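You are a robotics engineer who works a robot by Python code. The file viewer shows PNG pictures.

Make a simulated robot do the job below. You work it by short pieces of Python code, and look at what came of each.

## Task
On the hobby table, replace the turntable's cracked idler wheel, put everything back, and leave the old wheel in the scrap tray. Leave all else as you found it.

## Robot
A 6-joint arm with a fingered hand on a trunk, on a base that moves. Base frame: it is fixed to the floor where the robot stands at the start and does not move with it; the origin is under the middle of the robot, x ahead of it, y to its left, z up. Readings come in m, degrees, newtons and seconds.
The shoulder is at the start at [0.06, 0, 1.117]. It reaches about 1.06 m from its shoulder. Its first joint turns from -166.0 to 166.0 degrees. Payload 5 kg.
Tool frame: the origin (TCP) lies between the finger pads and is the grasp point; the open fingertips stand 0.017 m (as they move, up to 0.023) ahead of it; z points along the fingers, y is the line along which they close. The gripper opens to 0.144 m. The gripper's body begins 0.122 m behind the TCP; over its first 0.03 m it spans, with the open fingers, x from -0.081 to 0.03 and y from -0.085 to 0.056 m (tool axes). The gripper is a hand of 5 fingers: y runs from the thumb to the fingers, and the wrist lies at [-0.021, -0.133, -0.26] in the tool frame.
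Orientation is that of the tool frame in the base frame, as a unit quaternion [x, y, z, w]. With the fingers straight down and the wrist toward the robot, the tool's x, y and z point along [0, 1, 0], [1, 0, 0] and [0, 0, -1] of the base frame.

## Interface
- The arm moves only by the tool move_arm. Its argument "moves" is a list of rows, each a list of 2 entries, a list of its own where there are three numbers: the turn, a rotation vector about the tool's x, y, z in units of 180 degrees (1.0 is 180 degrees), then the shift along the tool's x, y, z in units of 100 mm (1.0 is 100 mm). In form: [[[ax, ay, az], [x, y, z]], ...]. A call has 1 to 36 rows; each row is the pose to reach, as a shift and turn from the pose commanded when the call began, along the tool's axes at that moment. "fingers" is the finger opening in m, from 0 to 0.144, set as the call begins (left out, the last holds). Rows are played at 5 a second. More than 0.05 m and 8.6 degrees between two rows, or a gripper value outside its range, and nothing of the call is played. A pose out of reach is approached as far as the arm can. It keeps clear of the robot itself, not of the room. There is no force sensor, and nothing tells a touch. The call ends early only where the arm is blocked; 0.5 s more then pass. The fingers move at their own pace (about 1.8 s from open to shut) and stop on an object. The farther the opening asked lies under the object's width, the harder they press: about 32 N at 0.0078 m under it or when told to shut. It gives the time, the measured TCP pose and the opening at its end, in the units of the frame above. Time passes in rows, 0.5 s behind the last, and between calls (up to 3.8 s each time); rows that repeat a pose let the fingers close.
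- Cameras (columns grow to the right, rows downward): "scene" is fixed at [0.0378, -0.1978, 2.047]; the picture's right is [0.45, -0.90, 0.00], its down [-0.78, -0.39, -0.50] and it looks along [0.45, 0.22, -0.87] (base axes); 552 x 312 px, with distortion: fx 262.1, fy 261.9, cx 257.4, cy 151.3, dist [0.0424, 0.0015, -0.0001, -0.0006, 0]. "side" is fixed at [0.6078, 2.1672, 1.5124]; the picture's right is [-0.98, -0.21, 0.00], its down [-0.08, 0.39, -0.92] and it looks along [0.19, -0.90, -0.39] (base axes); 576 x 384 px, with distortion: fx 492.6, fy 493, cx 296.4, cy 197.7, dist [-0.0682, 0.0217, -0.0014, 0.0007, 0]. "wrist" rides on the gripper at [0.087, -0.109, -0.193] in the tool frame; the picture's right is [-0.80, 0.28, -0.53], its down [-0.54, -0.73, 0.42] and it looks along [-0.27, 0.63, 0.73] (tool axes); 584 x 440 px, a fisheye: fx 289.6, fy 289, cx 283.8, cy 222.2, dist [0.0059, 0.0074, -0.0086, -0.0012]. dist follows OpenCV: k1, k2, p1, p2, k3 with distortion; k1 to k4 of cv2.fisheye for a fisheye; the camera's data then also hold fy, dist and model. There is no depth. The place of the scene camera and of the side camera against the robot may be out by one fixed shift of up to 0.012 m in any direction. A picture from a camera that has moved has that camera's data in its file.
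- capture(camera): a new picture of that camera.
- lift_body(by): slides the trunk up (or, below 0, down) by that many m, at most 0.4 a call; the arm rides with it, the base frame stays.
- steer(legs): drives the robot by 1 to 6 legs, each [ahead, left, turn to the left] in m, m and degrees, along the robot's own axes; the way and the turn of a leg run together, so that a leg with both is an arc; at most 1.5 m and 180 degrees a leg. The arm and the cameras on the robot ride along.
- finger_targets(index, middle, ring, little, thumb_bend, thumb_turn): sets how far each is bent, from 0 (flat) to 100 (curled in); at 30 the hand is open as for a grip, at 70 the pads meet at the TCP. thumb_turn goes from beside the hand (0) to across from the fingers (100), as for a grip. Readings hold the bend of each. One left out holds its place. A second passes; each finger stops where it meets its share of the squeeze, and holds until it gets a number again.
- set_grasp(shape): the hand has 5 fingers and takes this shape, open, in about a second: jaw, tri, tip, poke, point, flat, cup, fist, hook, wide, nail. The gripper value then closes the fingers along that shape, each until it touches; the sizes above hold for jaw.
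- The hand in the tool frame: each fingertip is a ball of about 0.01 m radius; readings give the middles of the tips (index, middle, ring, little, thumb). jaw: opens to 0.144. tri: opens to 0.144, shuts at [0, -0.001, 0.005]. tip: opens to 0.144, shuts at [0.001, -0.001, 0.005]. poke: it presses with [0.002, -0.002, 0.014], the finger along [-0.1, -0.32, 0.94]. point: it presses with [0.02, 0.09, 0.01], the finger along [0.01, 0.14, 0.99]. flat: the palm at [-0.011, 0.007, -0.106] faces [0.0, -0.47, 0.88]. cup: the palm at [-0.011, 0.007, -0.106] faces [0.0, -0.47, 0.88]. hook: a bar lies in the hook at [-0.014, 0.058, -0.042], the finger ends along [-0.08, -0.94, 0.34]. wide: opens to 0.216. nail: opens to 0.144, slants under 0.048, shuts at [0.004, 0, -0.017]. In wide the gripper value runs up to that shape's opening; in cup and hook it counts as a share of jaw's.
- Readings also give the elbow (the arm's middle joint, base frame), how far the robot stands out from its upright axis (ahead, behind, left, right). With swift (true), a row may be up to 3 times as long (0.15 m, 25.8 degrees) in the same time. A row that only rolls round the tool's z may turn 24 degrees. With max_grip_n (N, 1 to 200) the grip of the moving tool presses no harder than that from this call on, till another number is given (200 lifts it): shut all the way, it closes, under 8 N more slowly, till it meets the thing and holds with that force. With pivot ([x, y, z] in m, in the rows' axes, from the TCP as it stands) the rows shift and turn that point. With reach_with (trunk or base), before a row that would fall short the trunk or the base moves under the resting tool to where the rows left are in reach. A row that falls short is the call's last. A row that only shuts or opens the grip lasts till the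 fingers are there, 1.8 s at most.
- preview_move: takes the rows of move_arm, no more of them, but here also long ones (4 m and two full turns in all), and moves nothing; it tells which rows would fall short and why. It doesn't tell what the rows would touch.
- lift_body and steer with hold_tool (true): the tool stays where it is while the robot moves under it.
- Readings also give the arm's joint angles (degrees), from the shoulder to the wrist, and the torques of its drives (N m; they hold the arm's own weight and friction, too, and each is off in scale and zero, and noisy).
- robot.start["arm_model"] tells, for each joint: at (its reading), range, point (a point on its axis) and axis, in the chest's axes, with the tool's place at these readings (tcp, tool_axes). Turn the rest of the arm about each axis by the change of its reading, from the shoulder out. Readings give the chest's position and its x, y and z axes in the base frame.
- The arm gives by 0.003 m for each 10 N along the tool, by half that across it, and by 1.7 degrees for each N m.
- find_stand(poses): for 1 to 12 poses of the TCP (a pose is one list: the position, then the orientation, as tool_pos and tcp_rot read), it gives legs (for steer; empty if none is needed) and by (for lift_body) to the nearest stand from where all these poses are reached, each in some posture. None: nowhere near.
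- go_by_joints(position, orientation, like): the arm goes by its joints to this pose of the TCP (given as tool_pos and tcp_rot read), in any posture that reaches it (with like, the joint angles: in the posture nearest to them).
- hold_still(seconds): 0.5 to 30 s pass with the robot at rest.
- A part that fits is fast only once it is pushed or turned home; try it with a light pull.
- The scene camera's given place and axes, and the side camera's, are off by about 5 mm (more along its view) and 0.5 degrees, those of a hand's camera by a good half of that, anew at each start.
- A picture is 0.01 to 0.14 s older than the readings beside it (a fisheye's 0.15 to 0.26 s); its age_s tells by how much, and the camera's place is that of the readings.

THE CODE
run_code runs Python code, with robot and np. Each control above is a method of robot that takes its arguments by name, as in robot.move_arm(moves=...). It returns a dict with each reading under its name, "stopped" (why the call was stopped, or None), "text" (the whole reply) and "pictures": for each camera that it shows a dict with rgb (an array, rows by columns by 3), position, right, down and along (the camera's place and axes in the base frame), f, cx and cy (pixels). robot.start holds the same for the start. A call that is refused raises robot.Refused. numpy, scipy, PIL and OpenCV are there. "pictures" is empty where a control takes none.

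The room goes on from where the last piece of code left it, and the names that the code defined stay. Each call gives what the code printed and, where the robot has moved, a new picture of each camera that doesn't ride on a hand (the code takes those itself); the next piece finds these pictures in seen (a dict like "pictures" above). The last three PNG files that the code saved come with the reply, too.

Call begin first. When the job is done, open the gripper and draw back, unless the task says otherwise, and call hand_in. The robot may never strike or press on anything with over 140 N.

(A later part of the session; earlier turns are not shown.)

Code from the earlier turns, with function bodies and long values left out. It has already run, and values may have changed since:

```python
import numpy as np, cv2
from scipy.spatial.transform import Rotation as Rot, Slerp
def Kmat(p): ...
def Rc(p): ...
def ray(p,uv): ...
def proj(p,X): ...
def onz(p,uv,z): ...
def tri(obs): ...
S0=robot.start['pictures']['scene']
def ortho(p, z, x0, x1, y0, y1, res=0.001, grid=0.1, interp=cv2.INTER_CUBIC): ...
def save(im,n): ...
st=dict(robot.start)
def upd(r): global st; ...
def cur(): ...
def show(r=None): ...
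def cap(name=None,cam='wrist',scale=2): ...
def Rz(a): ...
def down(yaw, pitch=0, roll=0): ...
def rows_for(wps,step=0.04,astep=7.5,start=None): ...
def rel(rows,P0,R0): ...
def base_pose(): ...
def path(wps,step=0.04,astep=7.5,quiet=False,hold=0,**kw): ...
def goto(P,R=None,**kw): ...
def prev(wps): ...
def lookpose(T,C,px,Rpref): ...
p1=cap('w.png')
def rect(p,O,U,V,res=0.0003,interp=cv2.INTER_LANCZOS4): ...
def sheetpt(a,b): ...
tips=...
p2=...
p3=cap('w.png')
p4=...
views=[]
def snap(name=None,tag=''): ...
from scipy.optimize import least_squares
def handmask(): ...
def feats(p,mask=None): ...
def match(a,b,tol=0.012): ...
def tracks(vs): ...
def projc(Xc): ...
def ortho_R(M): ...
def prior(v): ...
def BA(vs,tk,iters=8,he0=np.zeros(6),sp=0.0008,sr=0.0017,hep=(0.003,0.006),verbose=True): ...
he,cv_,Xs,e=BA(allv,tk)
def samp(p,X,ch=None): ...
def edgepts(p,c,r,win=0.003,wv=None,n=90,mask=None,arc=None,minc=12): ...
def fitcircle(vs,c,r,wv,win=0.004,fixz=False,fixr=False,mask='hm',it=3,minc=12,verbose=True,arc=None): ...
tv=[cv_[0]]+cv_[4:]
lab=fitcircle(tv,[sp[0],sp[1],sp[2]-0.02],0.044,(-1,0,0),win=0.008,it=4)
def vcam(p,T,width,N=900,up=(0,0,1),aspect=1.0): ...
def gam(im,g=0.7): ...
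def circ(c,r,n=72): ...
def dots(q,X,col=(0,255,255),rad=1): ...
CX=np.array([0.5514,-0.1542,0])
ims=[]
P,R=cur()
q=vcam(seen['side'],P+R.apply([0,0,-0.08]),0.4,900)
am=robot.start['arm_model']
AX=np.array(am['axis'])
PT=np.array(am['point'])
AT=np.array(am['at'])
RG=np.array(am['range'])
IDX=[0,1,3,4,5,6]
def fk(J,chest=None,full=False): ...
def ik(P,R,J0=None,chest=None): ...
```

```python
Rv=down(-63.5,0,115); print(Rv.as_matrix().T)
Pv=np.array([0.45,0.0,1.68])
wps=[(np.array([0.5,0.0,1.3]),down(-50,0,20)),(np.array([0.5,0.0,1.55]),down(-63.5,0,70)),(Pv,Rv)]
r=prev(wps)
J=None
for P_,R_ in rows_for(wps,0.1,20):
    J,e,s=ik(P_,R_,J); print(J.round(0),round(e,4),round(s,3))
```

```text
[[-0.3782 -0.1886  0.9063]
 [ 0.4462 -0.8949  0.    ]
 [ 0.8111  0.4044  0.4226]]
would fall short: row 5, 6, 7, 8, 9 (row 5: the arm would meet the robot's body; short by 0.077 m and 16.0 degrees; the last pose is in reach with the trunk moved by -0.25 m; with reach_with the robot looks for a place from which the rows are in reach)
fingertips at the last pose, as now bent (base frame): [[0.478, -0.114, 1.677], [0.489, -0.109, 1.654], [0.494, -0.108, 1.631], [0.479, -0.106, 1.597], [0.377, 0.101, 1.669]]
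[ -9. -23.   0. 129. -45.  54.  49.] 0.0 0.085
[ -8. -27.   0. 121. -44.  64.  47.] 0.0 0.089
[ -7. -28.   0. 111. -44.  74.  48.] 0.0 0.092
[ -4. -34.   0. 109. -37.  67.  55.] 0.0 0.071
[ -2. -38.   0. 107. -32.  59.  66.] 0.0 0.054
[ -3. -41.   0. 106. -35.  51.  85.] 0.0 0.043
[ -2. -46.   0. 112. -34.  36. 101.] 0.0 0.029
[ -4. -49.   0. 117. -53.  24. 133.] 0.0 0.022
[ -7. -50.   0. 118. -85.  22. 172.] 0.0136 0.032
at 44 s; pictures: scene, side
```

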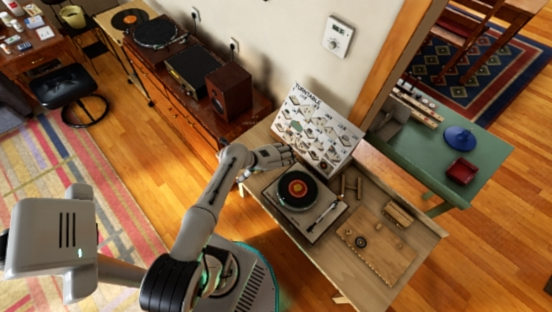

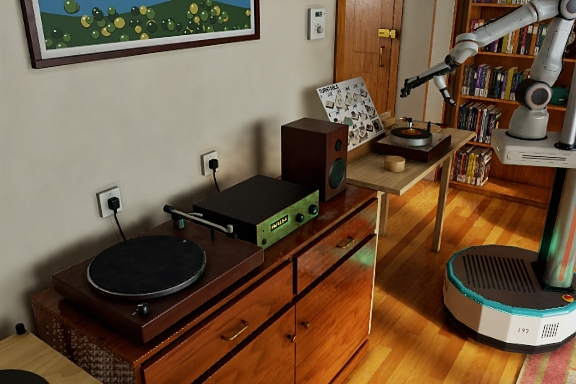

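```python
best=[]
for u,v,d in [(u,v,d) for u in (300,380,440) for v in (130,200) for d in (0.5,0.58)]:
    dr=ray(S0,(u,v)); c=S0['position']+dr*d
    for a in range(-120,61,30):
        x=-dr; y0=np.array([np.cos(np.radians(a)),np.sin(np.radians(a)),0]); y=y0-(y0@x)*x; y/=np.linalg.norm(y)
        R_=Rot.from_matrix(np.array([x,y,np.cross(x,y)]).T); P_=c-R_.apply([0,0,-0.06])
        J,e,s=ik(P_,R_)
        if e<1e-3 and J[1]>-27: best.append((d,u,v,a,J.round(0),round(s,3),P_,R_))
for i,b in enumerate(best): print(i,b[:7])
```

```text
0 (0.5, 300, 130, 0, array([ 63., -13.,   0., 101.,  54., 155., -75.]), np.float64(0.065), array([ 0.324 , -0.0849,  1.6483]))
1 (0.58, 300, 130, 0, array([ 56., -11.,   0., 108.,  53., 151., -84.]), np.float64(0.073), array([ 0.3698, -0.0764,  1.5833]))
2 (0.58, 300, 200, -30, array([ 92., -26.,   0., 127.,  38., 158., -80.]), np.float64(0.049), array([ 0.2782, -0.1437,  1.5185]))
3 (0.58, 380, 130, -120, array([ 17., -25.,   0., 116.,  78., -68.,  71.]), np.float64(0.1), array([ 0.453 , -0.3055,  1.652 ]))
4 (0.58, 380, 130, -60, array([ 53., -22.,   0., 121., -11., -71., 155.]), np.float64(0.102), array([ 0.4569, -0.2575,  1.646 ]))
5 (0.5, 380, 200, -30, array([ 88.,  -2.,   0.,  90.,  52., 147., -73.]), np.float64(0.091), array([ 0.296 , -0.2637,  1.6197]))
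6 (0.58, 380, 200, -30, array([ 83.,   1.,   0.,  97.,  50., 145., -83.]), np.float64(0.094), array([ 0.3325, -0.2826,  1.5511]))
7 (0.5, 440, 130, -120, array([ 31., -21.,   0., 103.,  66., -57.,  72.]), np.float64(0.09), array([ 0.4082, -0.366 ,  1.7501]))
8 (0.5, 440, 130, -90, array([ 47., -23.,   0., 109.,  19., -47., 114.]), np.float64(0.069), array([ 0.4154, -0.3455,  1.7484]))
9 (0.5, 440, 130, -60, array([ 63., -14.,   0., 103., -15., -72., 161.]), np.float64(0.114), array([ 0.4165, -0.3202,  1.7385]))
10 (0.58, 440, 130, -120, array([ 30., -13.,   0., 104.,  64., -65.,  83.]), np.float64(0.104), array([ 0.4617, -0.3897,  1.6956]))
11 (0.58, 440, 130, -90, array([ 43., -14.,   0., 110.,  24., -58., 114.]), np.float64(0.09), array([ 0.469 , -0.3692,  1.6939]))
12 (0.58, 440, 130, -60, array([ 58.,  -7.,   0., 104.,  -9., -77., 153.]), np.float64(0.124), array([ 0.4701, -0.3438,  1.684 ]))
13 (0.5, 440, 200, -30, array([ 85.,  15.,   0.,  63.,  58., 142., -70.]), np.float64(0.099), array([ 0.3165, -0.3336,  1.6502]))
14 (0.58, 440, 200, -120, array([ 47., -22.,   0., 120.,  47., -55.,  89.]), np.float64(0.081), array([ 0.3672, -0.4389,  1.6306]))
15 (0.58, 440, 200, -90, array([ 66., -20.,   0., 120.,  -4., -61., 137.]), np.float64(0.09), array([ 0.3771, -0.4153,  1.6256]))
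16 (0.58, 440, 200, -30, array([ 81.,  18.,   0.,  67.,  56., 141., -78.]), np.float64(0.108), array([ 0.3563, -0.3636,  1.5876]))
at 44 s; pictures: none, as the robot has not moved
```

```python
Pv,Rv=best[6][6:]
wpsV=[(np.array([0.5,-0.15,1.25]),down(-30,0)),(Pv,Rv)]
J=None
for P_,R_ in rows_for(wpsV,0.1,20):
    J,e,s=ik(P_,R_,J); print(J.round(0),round(e,4),round(s,3))
r=prev(wpsV)
```

```text
[ -0. -21.   0. 129. -40.  49.  32.] 0.0 0.08
[  9. -22.   0. 120. -32.  56.  14.] 0.0 0.086
[ 18. -19.   0. 108. -27.  64.  -2.] 0.0 0.096
[ 41. -24.   0. 108.   9.  70. -36.] 0.0 0.097
[ 63. -20.   0. 105.  29.  91. -62.] 0.0 0.124
[ 76. -12.   0. 101.  37. 114. -76.] 0.0 0.125
[ 82.  -5.   0.  98.  43. 132. -82.] 0.0 0.113
[ 83.   1.   0.  97.  50. 145. -83.] 0.0 0.094
would fall short: row 4, 5, 6, 7, 8 (row 4: the arm would meet the robot's body; short by 0.035 m and 9.0 degrees; another posture of the arm reaches the last pose; with reach_with the robot looks for a place from which the rows are in reach)
fingertips at the last pose, as now bent (base frame): [[0.403, -0.351, 1.618], [0.415, -0.356, 1.597], [0.424, -0.366, 1.577], [0.417, -0.392, 1.55], [0.233, -0.247, 1.488]]
at 44 s; pictures: scene, side
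```

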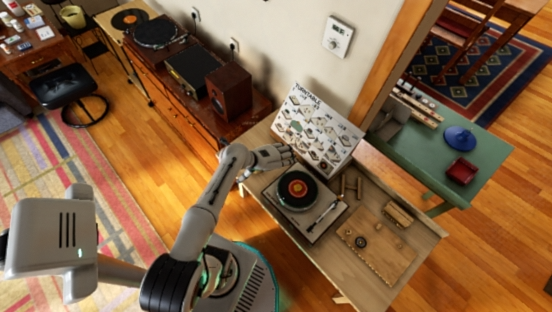

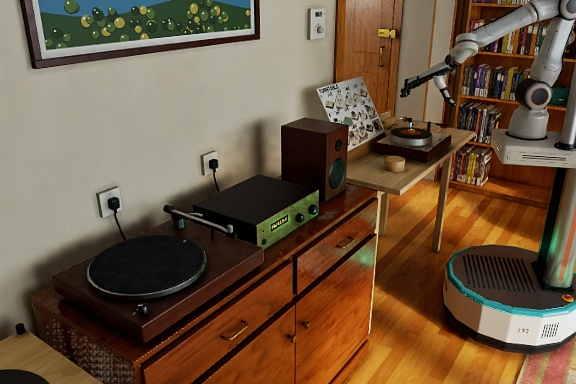

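```python
Rmid=down(-30,0)*Rot.from_rotvec((down(-30,0).inv()*Rv).as_rotvec()*0.6)
wpsV=[(np.array([0.56,-0.25,1.2]),down(-30,0)),(np.array([0.47,-0.38,1.40]),Rmid),(Pv,Rv)]
r=prev(wpsV)
if 'every row' in r['text']:
    path(wpsV); 
    s=cap(cam='scene'); P,R=cur()
    save(gam(rect(s,P+R.apply([0,-0.16,-0.2]),R.apply([0,0.32,0]),R.apply([0,0,0.24]),0.0003)),'a.png')
```

```text
every row is in reach
fingertips at the last pose, as now bent (base frame): [[0.403, -0.351, 1.618], [0.415, -0.356, 1.597], [0.424, -0.366, 1.577], [0.417, -0.392, 1.55], [0.233, -0.247, 1.488]]
t 49 pos [ 0.3317 -0.2807  1.55  ] err mm [-0.8  1.9 -1.1] deg [-0.14 -0.22 -0.45] w 0.2156 J [85.2, -2.8, 0.0, 99.9, 47.8, 148.7, -85.9]
at 49 s; pictures: scene, side, a.png
```

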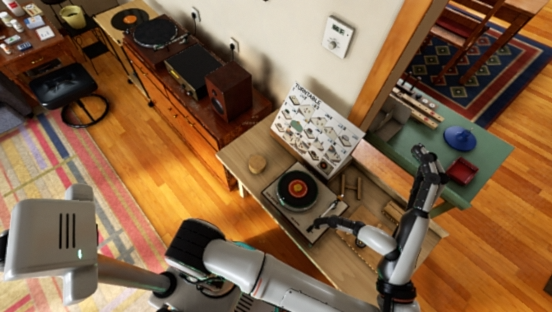

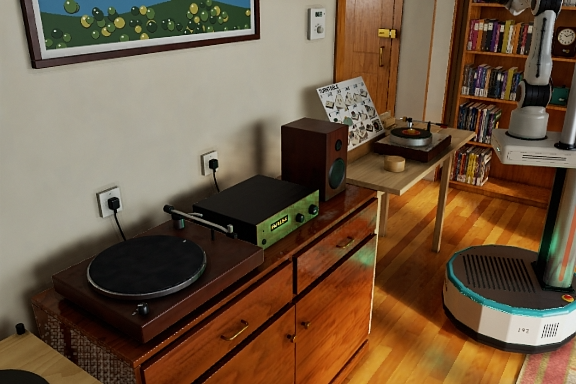

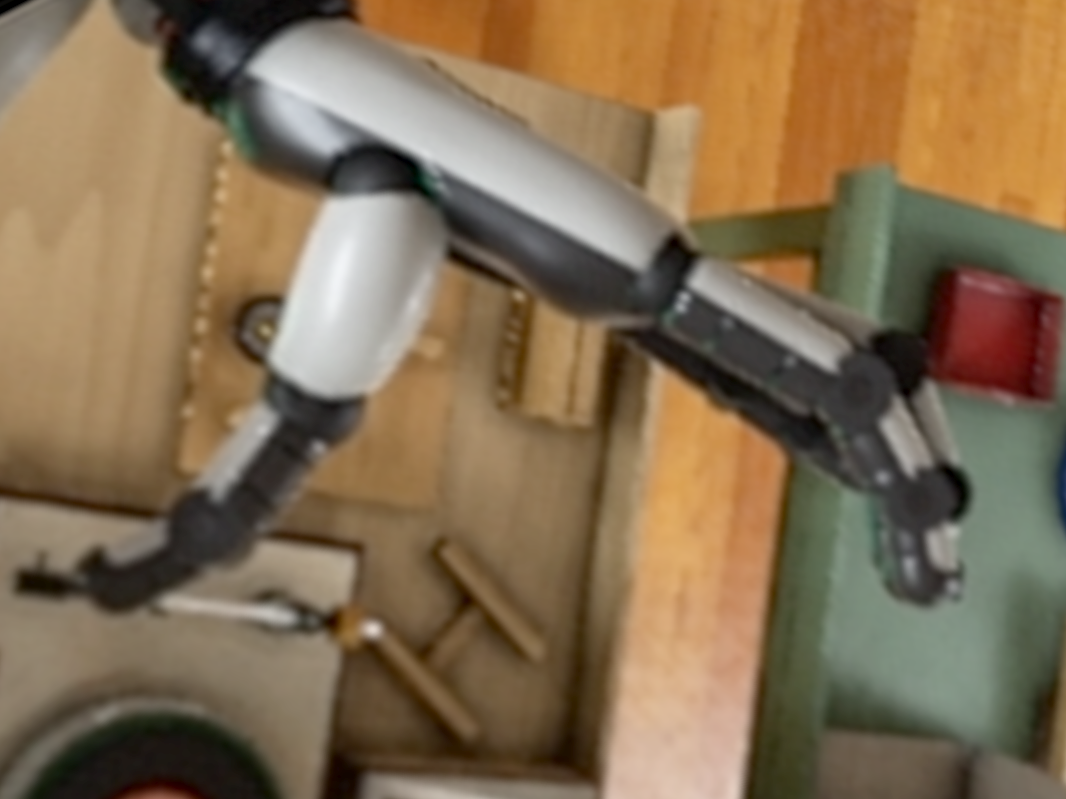

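```python
def prof(label):
    s=cap(cam='scene'); P,R=cur()
    im=gam(rect(s,P+R.apply([0,-0.15,-0.17]),R.apply([0,0.32,0]),R.apply([0,0,0.20]),0.0005))
    for t in np.array(st['fingertips'])[[0,1,4]]:
        cv2.circle(im,(int((t[1]+0.15)/0.0005),int((t[2]+0.17)/0.0005)),20,(0,255,255),1)
    cv2.putText(im,label,(5,390),0,0.7,(255,255,0),2)
    print(label,st['width'],st['bend'],np.array(st['fingertips']).tolist())
    return im
ims=[]
for w in (0.2,0.18,0.16):
    goto(base_pose()[0],fingers=w,hold=4,quiet=True); ims.append(prof('w %.3f'%w))
for f,t in ((0,0),(5,10),(10,20)):
    upd(robot.finger_targets(index=f,middle=f,ring=f,little=0,thumb_bend=t,thumb_turn=100)); upd(robot.hold_still(seconds=0.5)); ims.append(prof('f%d t%d'%(f,t)))
save(np.vstack([np.hstack(ims[0:2]),np.hstack(ims[2:4]),np.hstack(ims[4:6])]),'a.png')
```

```text
w 0.200 0.199 [19.0, 19.0, 17.0, 6.0, 0.0, 100.0] [[0.0077, 0.1087, -0.0164], [-0.0164, 0.1099, -0.0145], [-0.0394, 0.1109, -0.0211], [-0.0635, 0.1042, -0.0463], [0.0001, -0.1117, -0.017]]
w 0.180 0.1794 [23.0, 23.0, 22.0, 13.0, 0.0, 100.0] [[0.0097, 0.1003, -0.007], [-0.0152, 0.1, -0.0061], [-0.0388, 0.1009, -0.0124], [-0.0609, 0.097, -0.0388], [0.0002, -0.1004, -0.0086]]
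w 0.160 0.1572 [28.0, 27.0, 26.0, 23.0, 38.0, 97.0] [[0.0094, 0.0901, -0.0001], [-0.0165, 0.09, 0.0009], [-0.0397, 0.0908, -0.0043], [-0.0608, 0.0869, -0.0309], [0.0001, -0.0909, -0.0015]]
f0 t0 0.2323 [0.0, 6.0, 0.0, 12.0, 3.0, 94.0] [[0.0153, 0.1362, -0.0343], [-0.0141, 0.1394, -0.019], [-0.0468, 0.1377, -0.0342], [-0.0718, 0.0968, -0.0382], [0.0025, -0.1101, -0.0085]]
f5 t10 0.218 [5.0, 5.0, 5.0, 0.0, 18.0, 95.0] [[0.0144, 0.1288, -0.0251], [-0.0147, 0.1412, -0.0185], [-0.0448, 0.1301, -0.0262], [-0.0763, 0.1092, -0.0517], [0.002, -0.1018, -0.0054]]
f10 t20 0.2015 [9.0, 10.0, 10.0, 0.0, 28.0, 97.0] [[0.0135, 0.1215, -0.0176], [-0.0152, 0.1306, -0.0099], [-0.0435, 0.1215, -0.019], [-0.0764, 0.1085, -0.0523], [0.0014, -0.0939, -0.0011]]
at 61 s; pictures: scene, side, a.png
```

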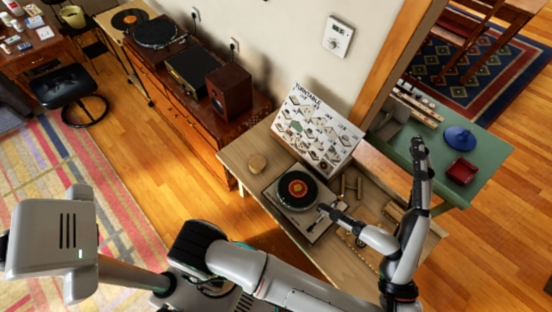

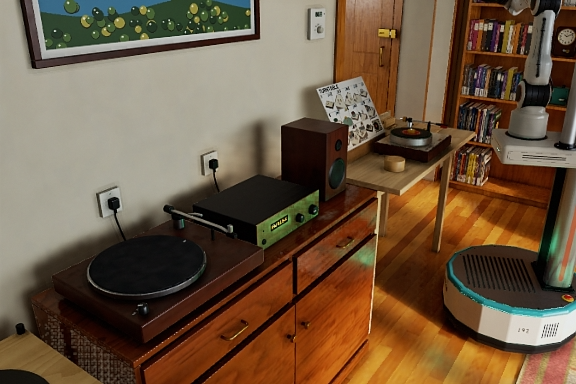

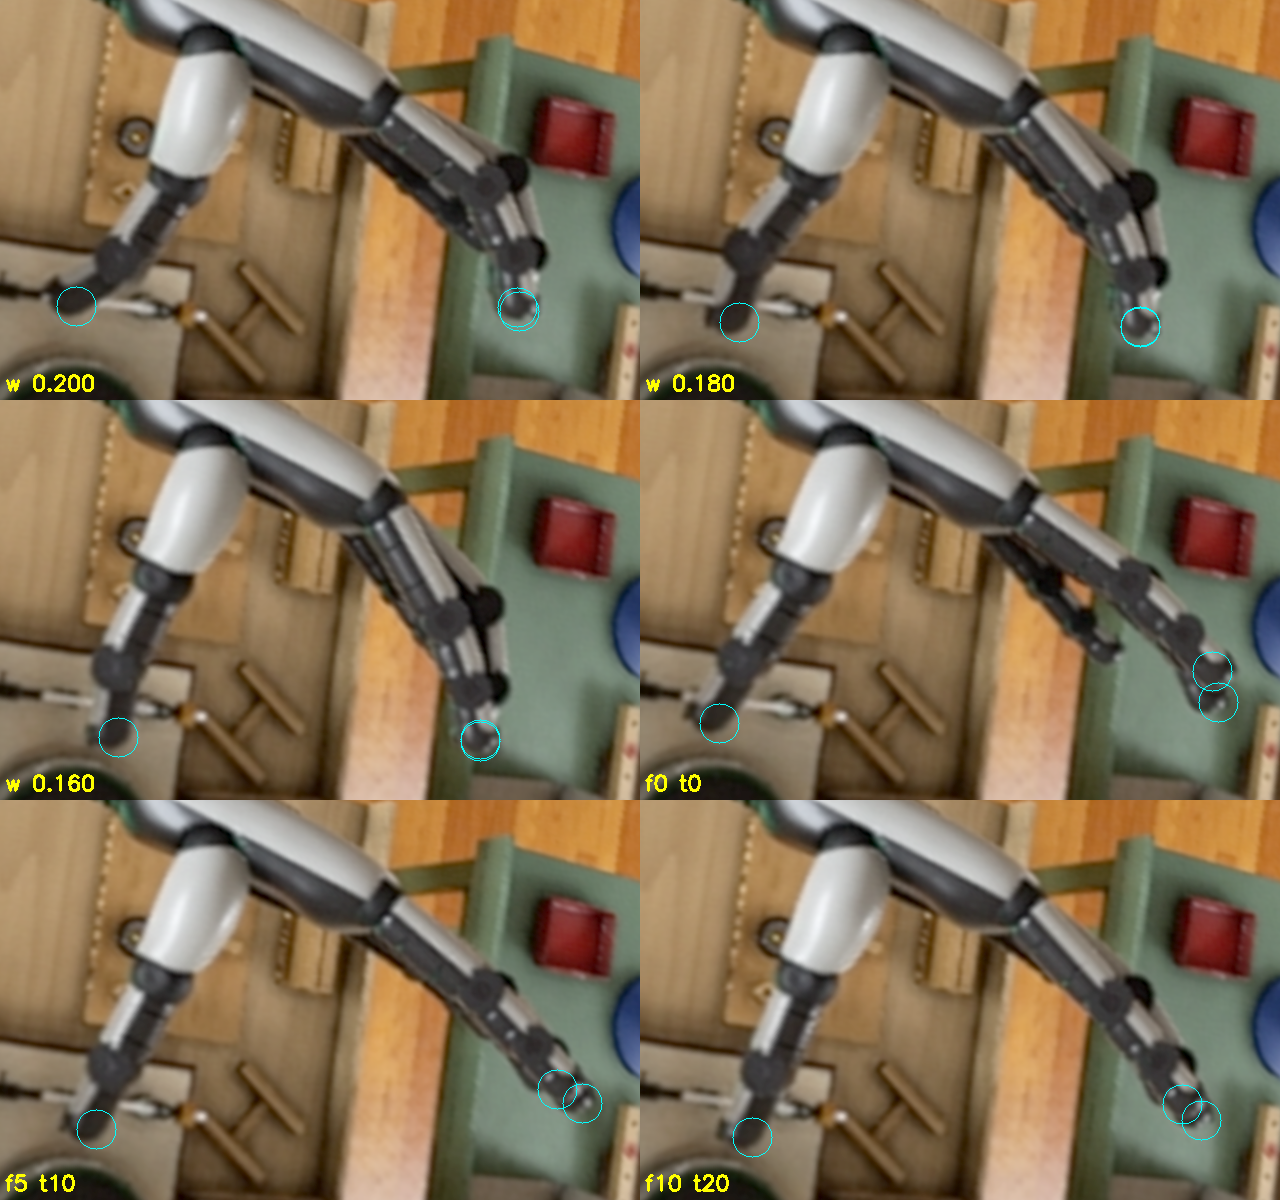

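```python
ims=[]
for sh in ('tri','tip','nail'):
    upd(robot.set_grasp(shape=sh))
    for w in (0.05,0.015):
        goto(base_pose()[0],fingers=w,hold=9,quiet=True); ims.append(prof(sh+' %.3f'%w))
save(np.vstack([np.hstack(ims[0:2]),np.hstack(ims[2:4]),np.hstack(ims[4:6])]),'a.png')
```

```text
tri 0.050 0.0483 [56.0, 56.0, 95.0, 96.0, 57.0, 100.0] [[0.0129, 0.0353, 0.0063], [-0.0124, 0.0353, 0.0058], [-0.0356, -0.0098, -0.079], [-0.0506, -0.0119, -0.088], [0.0002, -0.0365, 0.0047]]
tri 0.015 0.0147 [65.0, 66.0, 95.0, 96.0, 66.0, 100.0] [[0.0136, 0.017, 0.0061], [-0.0117, 0.0181, 0.0042], [-0.0366, -0.0098, -0.0781], [-0.0521, -0.0123, -0.087], [-0.0001, -0.0193, 0.0039]]
tip 0.050 0.0499 [55.0, 93.0, 95.0, 96.0, 55.0, 100.0] [[-0.0002, 0.0346, 0.0058], [-0.0125, -0.0057, -0.067], [-0.0347, -0.0098, -0.0785], [-0.0508, -0.0121, -0.0872], [0.0003, -0.0367, 0.0034]]
tip 0.015 0.0145 [65.0, 93.0, 95.0, 96.0, 66.0, 100.0] [[0.0013, 0.0176, 0.0065], [-0.0111, -0.0046, -0.0658], [-0.0348, -0.0102, -0.0781], [-0.0522, -0.0114, -0.0873], [-0.0005, -0.0188, 0.0041]]
nail 0.050 0.0502 [65.0, 93.0, 95.0, 96.0, 48.0, 100.0] [[0.0028, 0.035, -0.0145], [-0.012, -0.0046, -0.0678], [-0.0348, -0.0102, -0.0781], [-0.0522, -0.0114, -0.0873], [0.0007, -0.0368, -0.0154]]
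nail 0.015 0.0129 [73.0, 93.0, 95.0, 96.0, 51.0, 100.0] [[0.0039, 0.0183, -0.016], [-0.0117, -0.0064, -0.0673], [-0.0348, -0.0102, -0.0781], [-0.0521, -0.0101, -0.0879], [0.0029, -0.0177, -0.0185]]
at 84 s; pictures: scene, side, a.png
```

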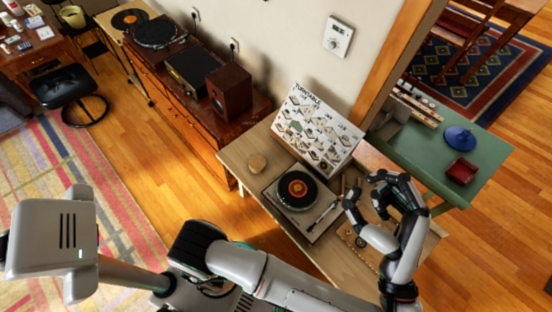

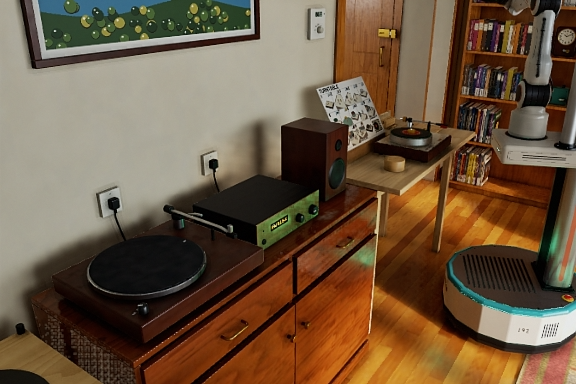

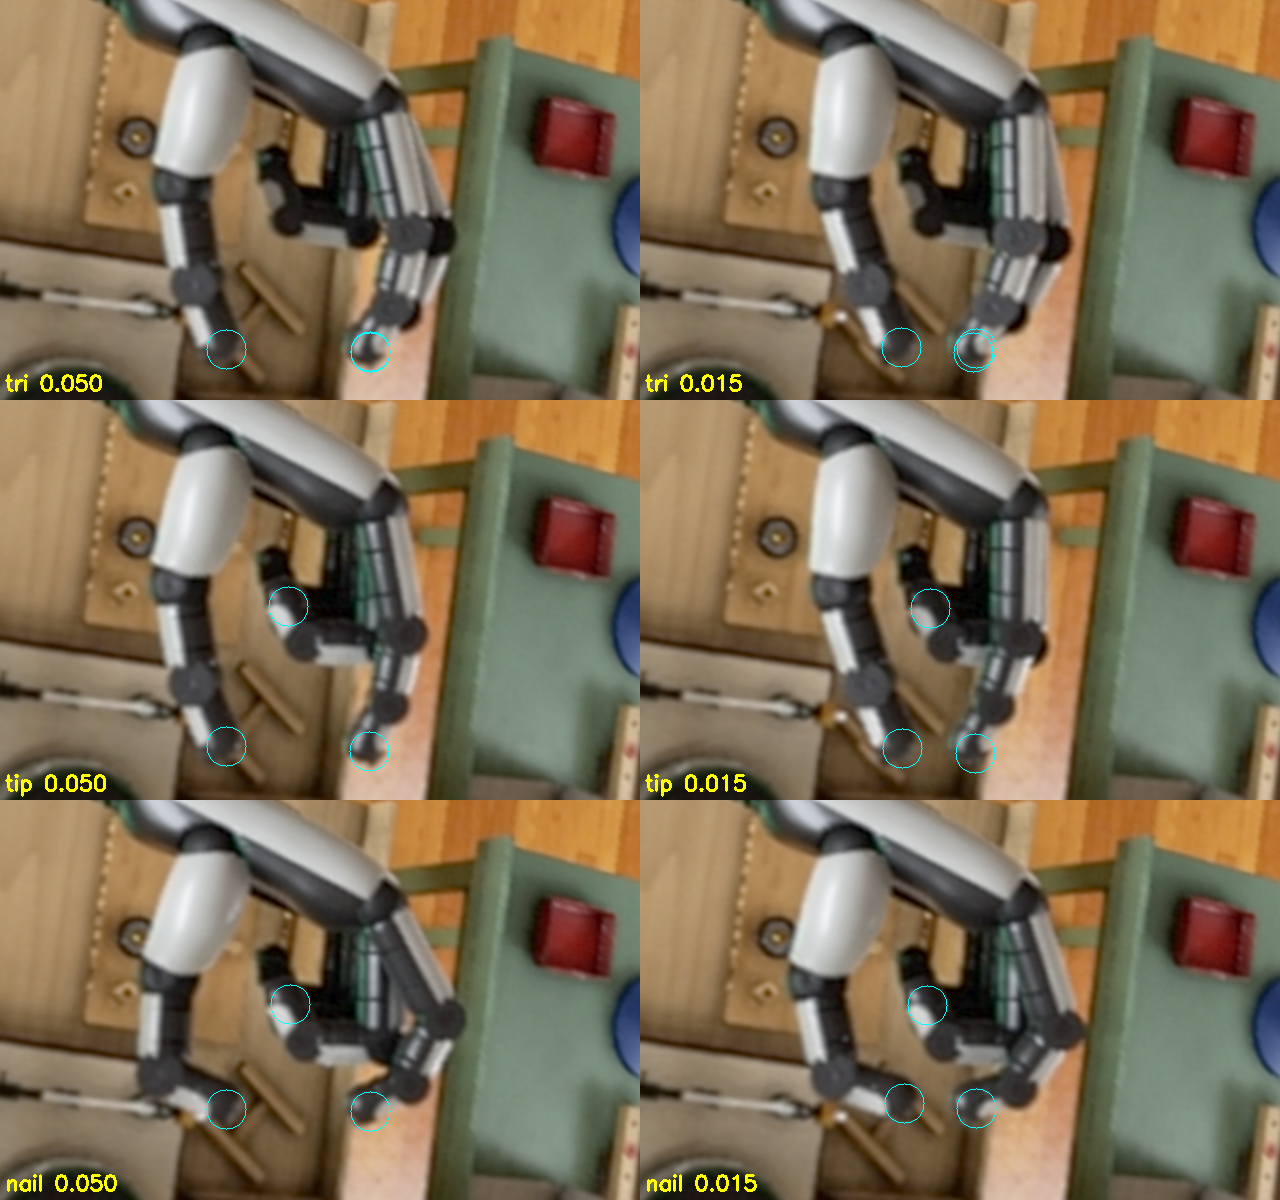

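```python
upd(robot.set_grasp(shape='fist'))
path([wpsV[1],wpsV[0],(np.array([0.45,-0.40,1.05]),down(-45,0))])
NW,er=tri([(cv_[2],(355/2-.25,409/2-.25)),(cv_[3],(311/2-.25,870/2-.25))]); print(NW,er)
cands=[(NW+[-0.05,0.02,0.30],(200,230),down(-45,-15)),
       (NW+[-0.17,0.13,0.24],(200,200),down(-55,5)),
       (NW+[-0.04,0.20,0.27],(200,220),down(-90,0)),
       (NW+[-0.20,-0.06,0.24],(200,220),down(-5,0))]
poses=[]
for C,px,Rp in cands:
    P,R=lookpose(NW,C,px,Rp); poses.append((P,R)); print(P,R.as_matrix().T.round(2).tolist(),(R.apply(tips)+P).round(3).tolist()); prev([(P,R)])
```

```text
t 90 pos [ 0.4501 -0.3971  1.0491] err mm [ 0.1  2.9 -0.9] deg [-0.17 -0.19  0.03] w 0.1362 J [48.8, -3.0, 0.0, 121.1, -0.7, 27.6, -15.8]
[ 0.4731 -0.5024  0.8071] [array([-0.3,  0.2]), array([ 0.3, -0.1])]
[ 0.4045 -0.5505  0.8796] [[0.69, 0.72, 0.11], [0.7, -0.62, -0.35], [-0.18, 0.32, -0.93]] [[0.469, -0.57, 0.878], [0.476, -0.563, 0.88], [0.392, -0.651, 0.866], [0.299, -0.569, 0.912], [0.383, -0.481, 0.926]]
every row is in reach
fingertips at the last pose, as now bent (base frame): [[0.421, -0.565, 0.959], [0.405, -0.578, 0.957], [0.389, -0.594, 0.963], [0.377, -0.609, 0.967], [0.448, -0.553, 0.9]]
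[ 0.3445 -0.5077  0.8555] [[0.73, 0.66, 0.14], [0.66, -0.75, 0.1], [0.18, 0.02, -0.98]] [[0.402, -0.532, 0.882], [0.409, -0.525, 0.884], [0.319, -0.606, 0.866], [0.233, -0.507, 0.853], [0.322, -0.426, 0.871]]
every row is in reach
fingertips at the last pose, as now bent (base frame): [[0.332, -0.497, 0.936], [0.316, -0.509, 0.932], [0.296, -0.521, 0.936], [0.282, -0.533, 0.94], [0.378, -0.507, 0.889]]
[ 0.3788 -0.4329  0.8854] [[0.99, 0.08, 0.12], [0.07, -0.99, 0.09], [0.12, -0.08, -0.99]] [[0.411, -0.487, 0.911], [0.42, -0.486, 0.912], [0.3, -0.496, 0.898], [0.29, -0.365, 0.886], [0.411, -0.355, 0.9]]
every row is in reach
fingertips at the last pose, as now bent (base frame): [[0.377, -0.416, 0.966], [0.357, -0.416, 0.963], [0.334, -0.414, 0.968], [0.315, -0.415, 0.971], [0.407, -0.452, 0.918]]
[ 0.4114 -0.5991  0.8567] [[-0.07, 0.97, 0.22], [0.99, 0.04, 0.14], [0.12, 0.22, -0.97]] [[0.464, -0.571, 0.888], [0.464, -0.561, 0.89], [0.473, -0.68, 0.863], [0.342, -0.686, 0.845], [0.333, -0.567, 0.872]]
every row is in reach
fingertips at the last pose, as now bent (base frame): [[0.395, -0.609, 0.937], [0.394, -0.629, 0.931], [0.391, -0.652, 0.933], [0.392, -0.671, 0.935], [0.433, -0.576, 0.893]]
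at 90 s; pictures: scene, side
```

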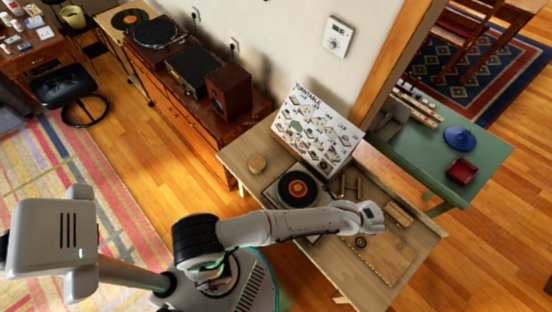

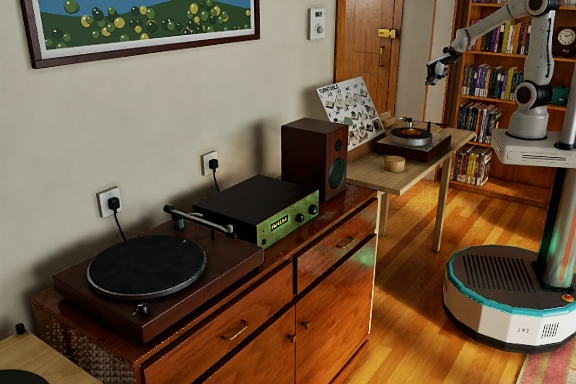

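```python
poses[2]=(poses[2][0]+[0,0,0.07],poses[2][1])
def view_at(P,R,tag,name=None,via=None):
    wp=([via] if via is not None else [])+[(P,R)]
    path(wp,hold=2); upd(robot.hold_still(seconds=0.7)); return snap(name,tag)
nv=[]
nv.append(view_at(*poses[2],'nw2'))
nv.append(view_at(*poses[0],'nw0',via=(poses[0][0]+[0,0,0.08],poses[0][1])))
nv.append(view_at(*poses[1],'nw1'))
nv.append(view_at(*poses[3],'nw3'))
for v in nv: feats(v)
allv=[p1,p2,p3,p4]+views
tk=tracks(allv); print(len(tk)); he,cv_,Xs,e=BA(allv,tk)
ims=[gam(vcam(v,NW,0.10,600)['rgb']) for v in cv_[-4:]]
save(np.vstack([np.hstack(ims[:2]),np.hstack(ims[2:])]),'a.png')
```

```text
t 92 pos [ 0.3798 -0.4303  0.9549] err mm [ 1.   2.6 -0.5] deg [-0.09  0.08  0.36] w 0.1362 J [47.6, 1.0, 0.0, 134.8, -82.8, 23.4, 103.1]
t 96 pos [ 0.4059 -0.5519  0.8794] err mm [ 1.4 -1.4 -0.2] deg [0.01 0.18 0.05] w 0.1362 J [63.8, 38.6, 0.0, 85.0, 3.7, 50.6, -43.5]
t 99 pos [ 0.3465 -0.5057  0.8551] err mm [ 2.   2.  -0.4] deg [-0.22  0.04  0.32] w 0.1362 J [73.2, 23.6, 0.0, 123.9, 98.0, 28.1, -127.7]
t 101 pos [ 0.413  -0.5976  0.857 ] err mm [1.6 1.5 0.3] deg [0.03 0.12 0.23] w 0.1362 J [75.1, 57.7, 0.0, 63.3, 27.1, 83.0, -121.9]
3091
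median px 0.14636495287906892 he mm [0.2376 0.3637 3.4939] deg [-0.0437  0.3116 -0.2549] sd [0.6574 0.6457 0.9816] [0.0567 0.0559 0.0609]
[[ 0.17  1.48  0.04  0.07 -0.05 -0.02]
 [-0.02  0.34  1.12 -0.37 -0.07 -0.18]
 [ 0.44  1.14  0.45 -0.03 -0.02 -0.07]
 [ 0.05 -1.36  1.16 -0.1  -0.02 -0.08]
 [ 0.2  -0.69 -0.1  -0.    0.05 -0.04]
 [ 0.21  0.23 -0.19 -0.02  0.02  0.03]
 [-0.61  0.14  0.01  0.06  0.09  0.02]
 [ 0.   -0.03  0.09 -0.05  0.01  0.  ]
 [-0.65  0.06 -0.38 -0.02  0.05 -0.06]
 [-0.13  0.1   0.1   0.06 -0.06 -0.01]
 [ 0.68 -0.22  0.26  0.06 -0.08  0.12]
 [ 0.07 -0.19 -0.63  0.08  0.01  0.04]]
at 102 s; pictures: scene, side, a.png
```

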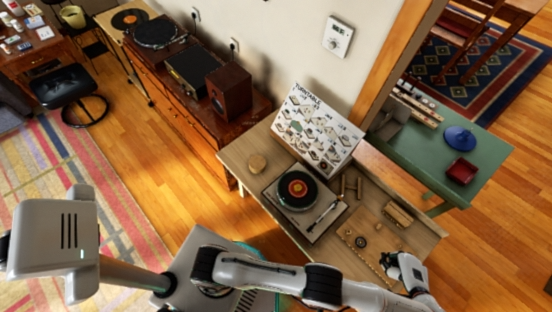

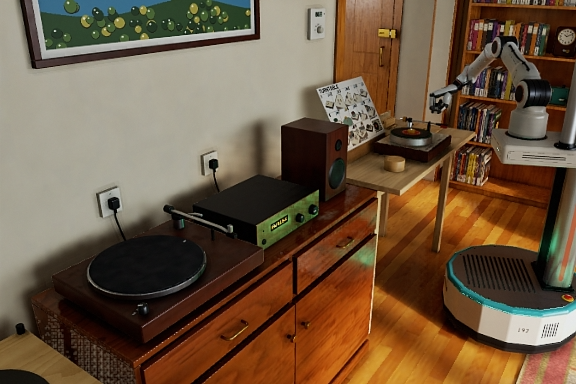

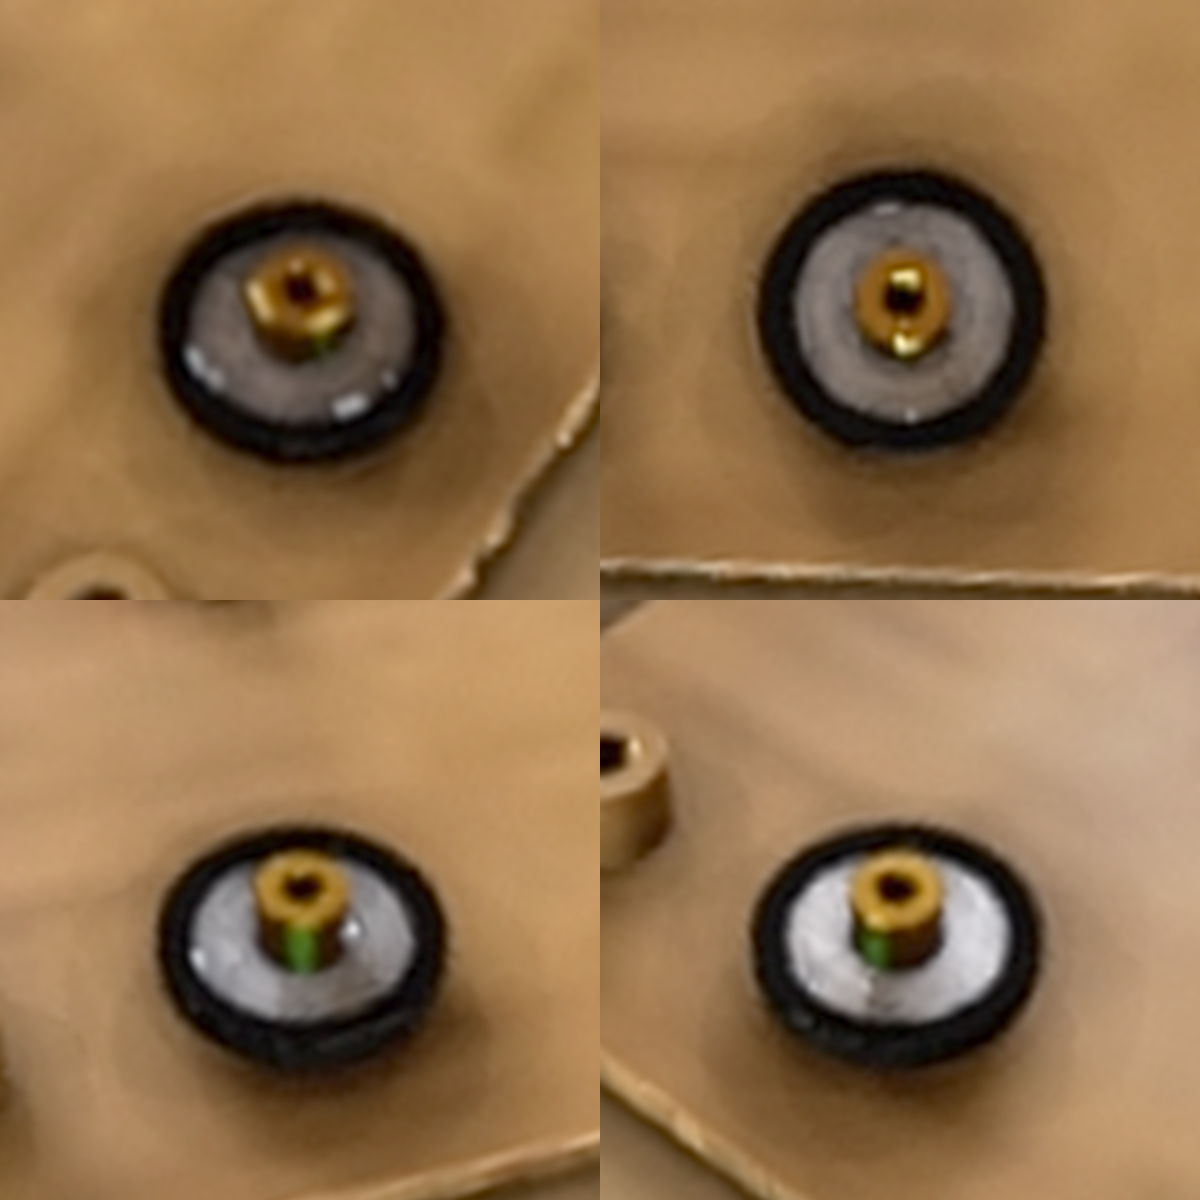

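```python
nvv=cv_[-4:]+[cv_[2]]
disc=fitcircle(nvv,[0.4731,-0.5024,0.799],0.018,(-1,-1,-1),win=0.003,it=4)
def vtri(vs,T,width,N,pxs):
    obs=[]
    for v,u in zip(vs,pxs):
        if u is None: continue
        q=vcam(v,T,width,N); obs.append((q,np.array(u,float)))
    return tri(obs)
print('hub hole',vtri(cv_[-4:],NW,0.10,600,[(299,287),(303,296),(302,287),(297,287)]))
tv=[cv_[0]]+cv_[4:8]
lab=fitcircle(tv,lab[0],0.044,(-1,0,0))
big=[cv_[5],cv_[7],cv_[8],cv_[10]]
save(np.vstack([np.hstack([cv2.resize(v['rgb'],None,fx=1.4,fy=1.4,interpolation=cv2.INTER_CUBIC) for v in cv_[8:10]]),np.hstack([cv2.resize(v['rgb'],None,fx=1.4,fy=1.4,interpolation=cv2.INTER_CUBIC) for v in cv_[10:12]])]),'a.png')
for nm,obs in dict(puck=[(5,(89,259)),(0,(76,614))],corner=[(5,(752,798)),(6,(778,729))],pivot=[(6,(621,350)),(7,(539,212)),(2,(32,436)),(1,(752,779))],head=[(5,(503,708)),(2,(129,768))],sheetBR=[(5,(567,277)),(6,(491,235)),(7,(361,181))]).items():
    print(nm,tri([(cv_[i],np.array(u)/2-.25) for i,u in obs]))
```

```text
c [ 0.4727 -0.5026  0.7986] r 0.0184 n [90, 90, 90, 90, 90] mad mm 0.22
hub hole (array([ 0.4729, -0.5026,  0.8106]), [array([2. , 1.4]), array([-2. ,  0.9]), array([-0.9, -1.1]), array([ 3.4, -0.2])])
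c [ 0.5514 -0.1541  0.8812] r 0.0441 n [90, 90, 90, 90, 90] mad mm 0.11
puck (array([0.6169, 0.0887, 0.8258]), [array([-0. ,  0.1]), array([-0. , -0.2])])
corner (array([ 0.1846, -0.6458,  0.7694]), [array([-0., -0.]), array([0., 0.])])
pivot (array([ 0.558 , -0.3337,  0.9007]), [array([-1.1, -0.6]), array([0.3, 0. ]), array([0.6, 0.4]), array([ 0.8, -0.4])])
head (array([ 0.3787, -0.2686,  0.9028]), [array([-0.2,  0.5]), array([-0.2, -0.7])])
sheetBR (array([ 0.6778, -0.2706,  0.8412]), [array([-0.1, -0.3]), array([ 0.5, -0.5]), array([0.1, 0.9])])
at 102 s; pictures: a.png
```

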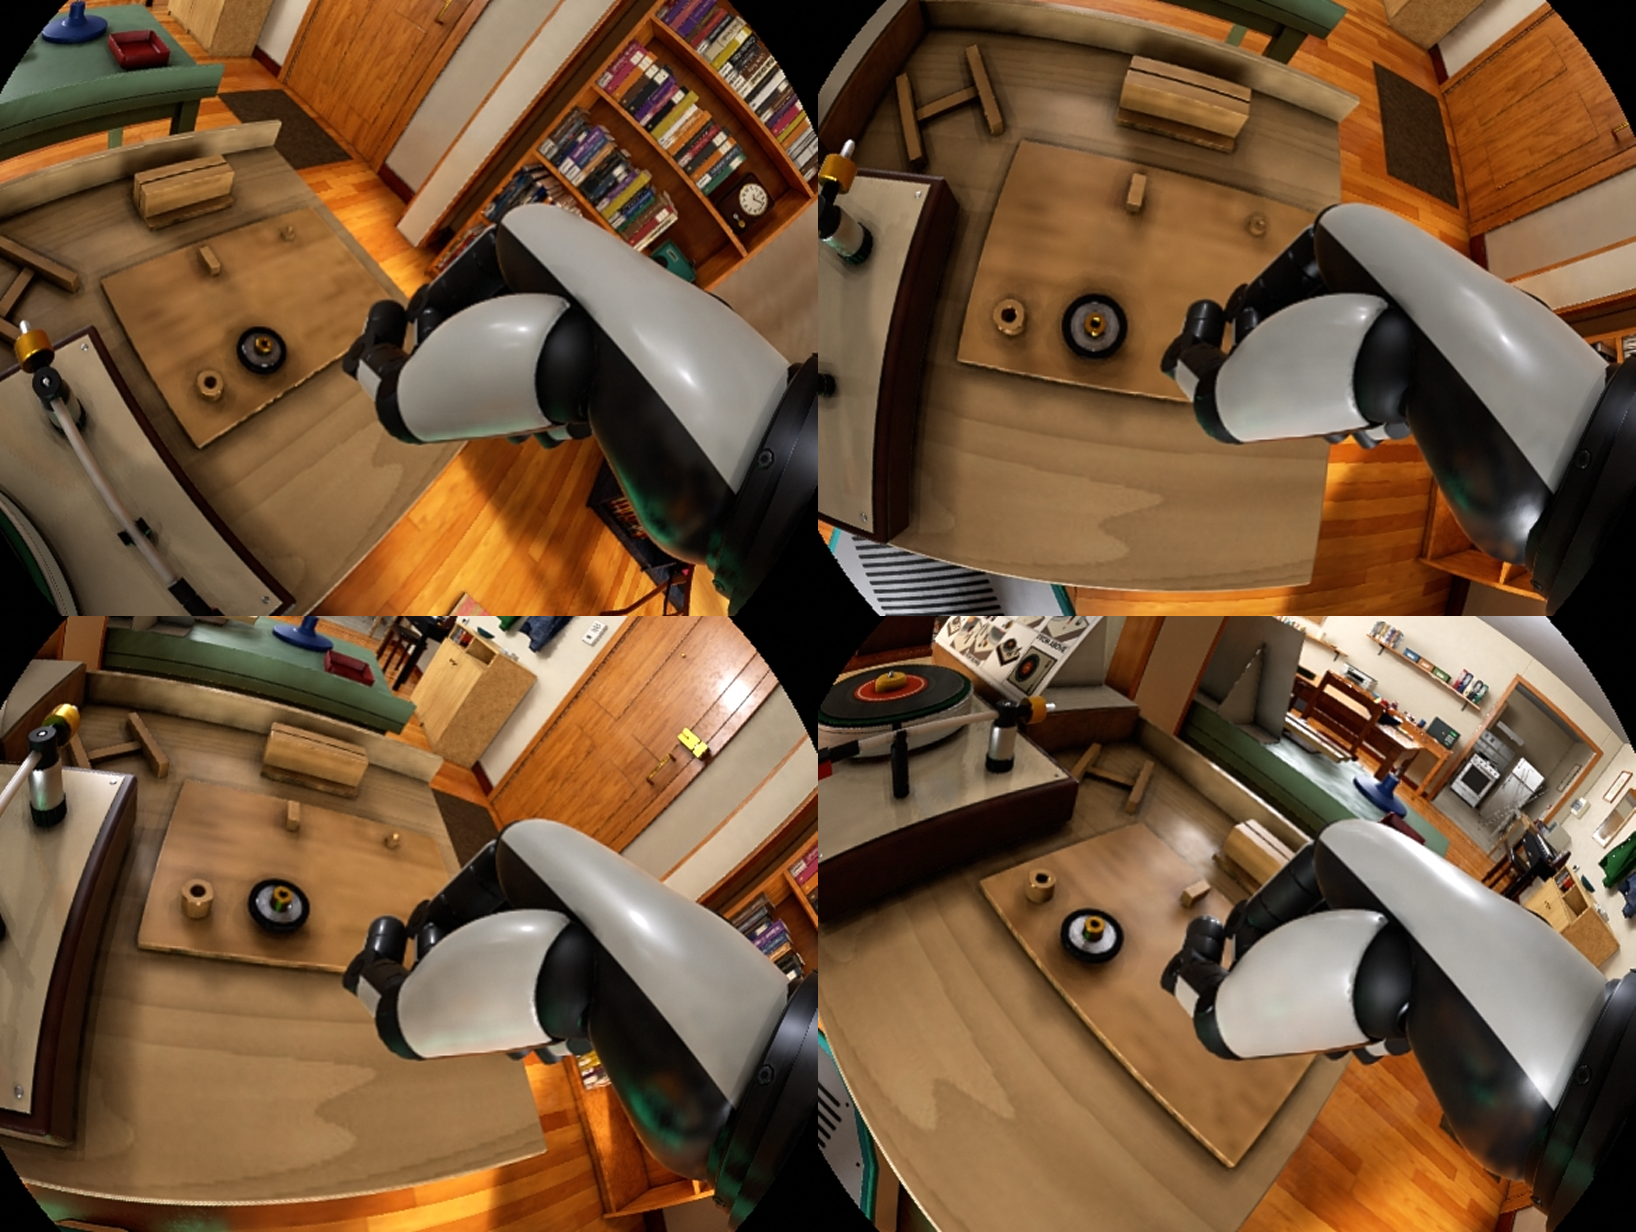

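```python
goto([0.41,-0.58,1.03],down(-15,0),quiet=True)
goto([0.48,-0.15,1.03],down(-25,0),quiet=True)
PK=np.array([0.617,0.089,0.826])
cands=[(PK,PK+[-0.05,0.0,0.36],(200,230),down(-30,-15)),
       (PK,PK+[-0.17,0.10,0.32],(170,230),down(-50,0)),
       (CX+[0,0,0.86],CX+[-0.05,0.36,1.08],(200,150),down(-85,15))]
poses=[]
for T,C,px,Rp in cands:
    P,R=lookpose(T,C,px,Rp); poses.append((P,R)); print(P,R.as_matrix().T.round(2).tolist(),(R.apply(tips)+P).round(3).tolist(),P+R.apply([-0.021,-0.133,-0.26])); prev([(P,R)])
```

```text
[0.558  0.0232 0.9573] [[0.48, 0.87, 0.11], [0.82, -0.41, -0.39], [-0.29, 0.28, -0.91]] [[0.625, 0.021, 0.953], [0.63, 0.029, 0.955], [0.571, -0.076, 0.941], [0.462, -0.022, 0.993], [0.521, 0.083, 1.006]] [ 0.5147 -0.0138  1.2445]
every row is in reach
fingertips at the last pose, as now bent (base frame): [[0.58, 0.013, 1.035], [0.568, -0.005, 1.033], [0.556, -0.024, 1.039], [0.549, -0.042, 1.043], [0.601, 0.032, 0.975]]
[0.4833 0.0575 0.9509] [[0.72, 0.68, 0.12], [0.68, -0.73, 0.06], [0.13, 0.04, -0.99]] [[0.542, 0.035, 0.975], [0.549, 0.042, 0.976], [0.462, -0.042, 0.961], [0.372, 0.055, 0.954], [0.459, 0.138, 0.968]] [0.3444 0.13   1.1982]
every row is in reach
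fingertips at the last pose, as now bent (base frame): [[0.473, 0.068, 1.031], [0.457, 0.055, 1.028], [0.438, 0.042, 1.033], [0.424, 0.03, 1.037], [0.517, 0.059, 0.982]]
[0.4141 0.0457 0.9269] [[1.0, 0.03, -0.03], [0.04, -0.96, 0.27], [-0.02, -0.27, -0.96]] [[0.447, -0.005, 0.958], [0.457, -0.004, 0.958], [0.335, -0.008, 0.962], [0.33, 0.119, 0.926], [0.452, 0.123, 0.922]] [0.3942 0.2438 1.1415]
every row is in reach
fingertips at the last pose, as now bent (base frame): [[0.424, 0.078, 1.002], [0.403, 0.079, 1.001], [0.381, 0.084, 1.008], [0.363, 0.085, 1.015], [0.444, 0.032, 0.958]]
at 107 s; pictures: scene, side
```

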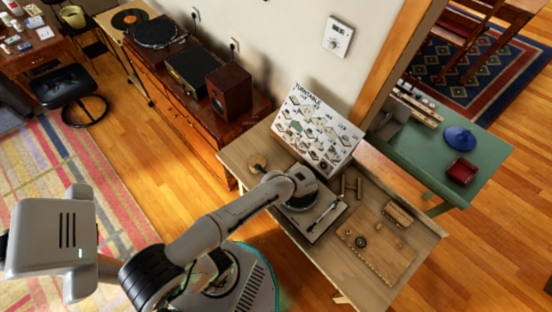

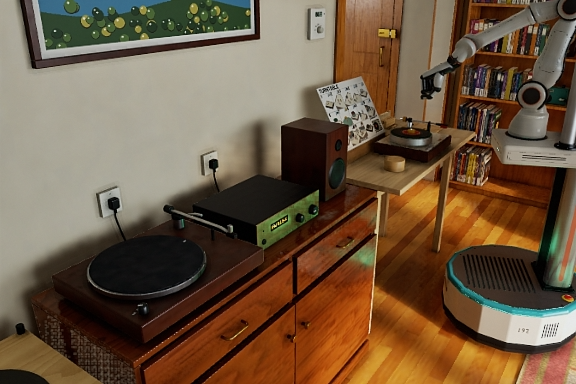

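```python
nv=[view_at(*poses[0],'pk0',via=(poses[0][0]+[0,0,0.06],poses[0][1])),view_at(*poses[1],'pk1'),view_at(*poses[2],'pl2')]
for v in nv: feats(v)
allv=[p1,p2,p3,p4]+views
tk=tracks(allv); print(len(tk)); he,cv_,Xs,e=BA(allv,tk)
ims=[]
for v in (cv_[-3],cv_[-2]):
    q=vcam(v,PK,0.14,600); dots(q,circ(PK,0.0375,24)); dots(q,circ(PK-[0,0,0.05],0.0375,24),(255,0,255)); ims.append(q['rgb'])
q=vcam(cv_[-1],CX+[0,0,0.86],0.25,1200,aspect=0.6); q['rgb']=gam(q['rgb'])
dots(q,circ(CX+[0,0,0.876],0.1,36)); dots(q,circ(CX+[0,0,0.846],0.1,36),(255,0,255))
save(np.vstack([np.hstack(ims),q['rgb']]),'a.png')
```

```text
t 110 pos [0.5585 0.0255 0.9561] err mm [ 0.5  2.3 -1.2] deg [ 0.03 -0.04 -0.06] w 0.1362 J [-0.3, 8.0, 0.0, 118.8, -14.6, 43.6, 21.1]
t 112 pos [0.4845 0.0597 0.9504] err mm [ 1.2  2.2 -0.5] deg [-0.08 -0.26  0.41] w 0.1362 J [-28.3, -6.5, 0.0, 144.0, -76.9, 50.3, 112.6]
t 114 pos [0.4148 0.0476 0.9249] err mm [ 0.7  1.9 -2. ] deg [-0.29 -0.34  0.35] w 0.1362 J [-39.2, 16.1, 0.0, 127.5, -69.0, 95.2, 121.6]
4157
median px 0.15551479918070196 he mm [0.9133 0.1617 2.4934] deg [-0.0525  0.3235 -0.245 ] sd [0.5426 0.6043 0.8385] [0.0484 0.0467 0.0502]
[[ 0.06  1.07 -0.2   0.08 -0.07 -0.02]
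 [-0.17 -0.33  1.04 -0.38 -0.08 -0.16]
 [ 0.33  1.34  0.38 -0.04 -0.02 -0.07]
 [-0.05 -1.48  1.53 -0.1  -0.01 -0.09]
 [-0.03 -0.71 -0.41  0.01  0.03 -0.03]
 [-0.05  0.53 -0.59 -0.01 -0.    0.04]
 [-0.69  0.24 -0.27  0.05  0.07  0.02]
 [ 0.05 -0.03 -0.16 -0.06  0.   -0.01]
 [-0.59 -0.29 -0.15 -0.02  0.06 -0.07]
 [-0.24  0.23  0.12  0.05 -0.07 -0.02]
 [ 0.69 -0.35  0.4   0.05 -0.09  0.11]
 [ 0.   -0.22 -0.59  0.09 -0.01  0.04]
 [ 0.52 -0.22  0.82 -0.01  0.08 -0.05]
 [ 0.47  0.57  0.76  0.04 -0.05  0.04]
 [-0.12  0.04 -0.82 -0.02  0.06  0.04]]
at 115 s; pictures: scene, side, a.png
```

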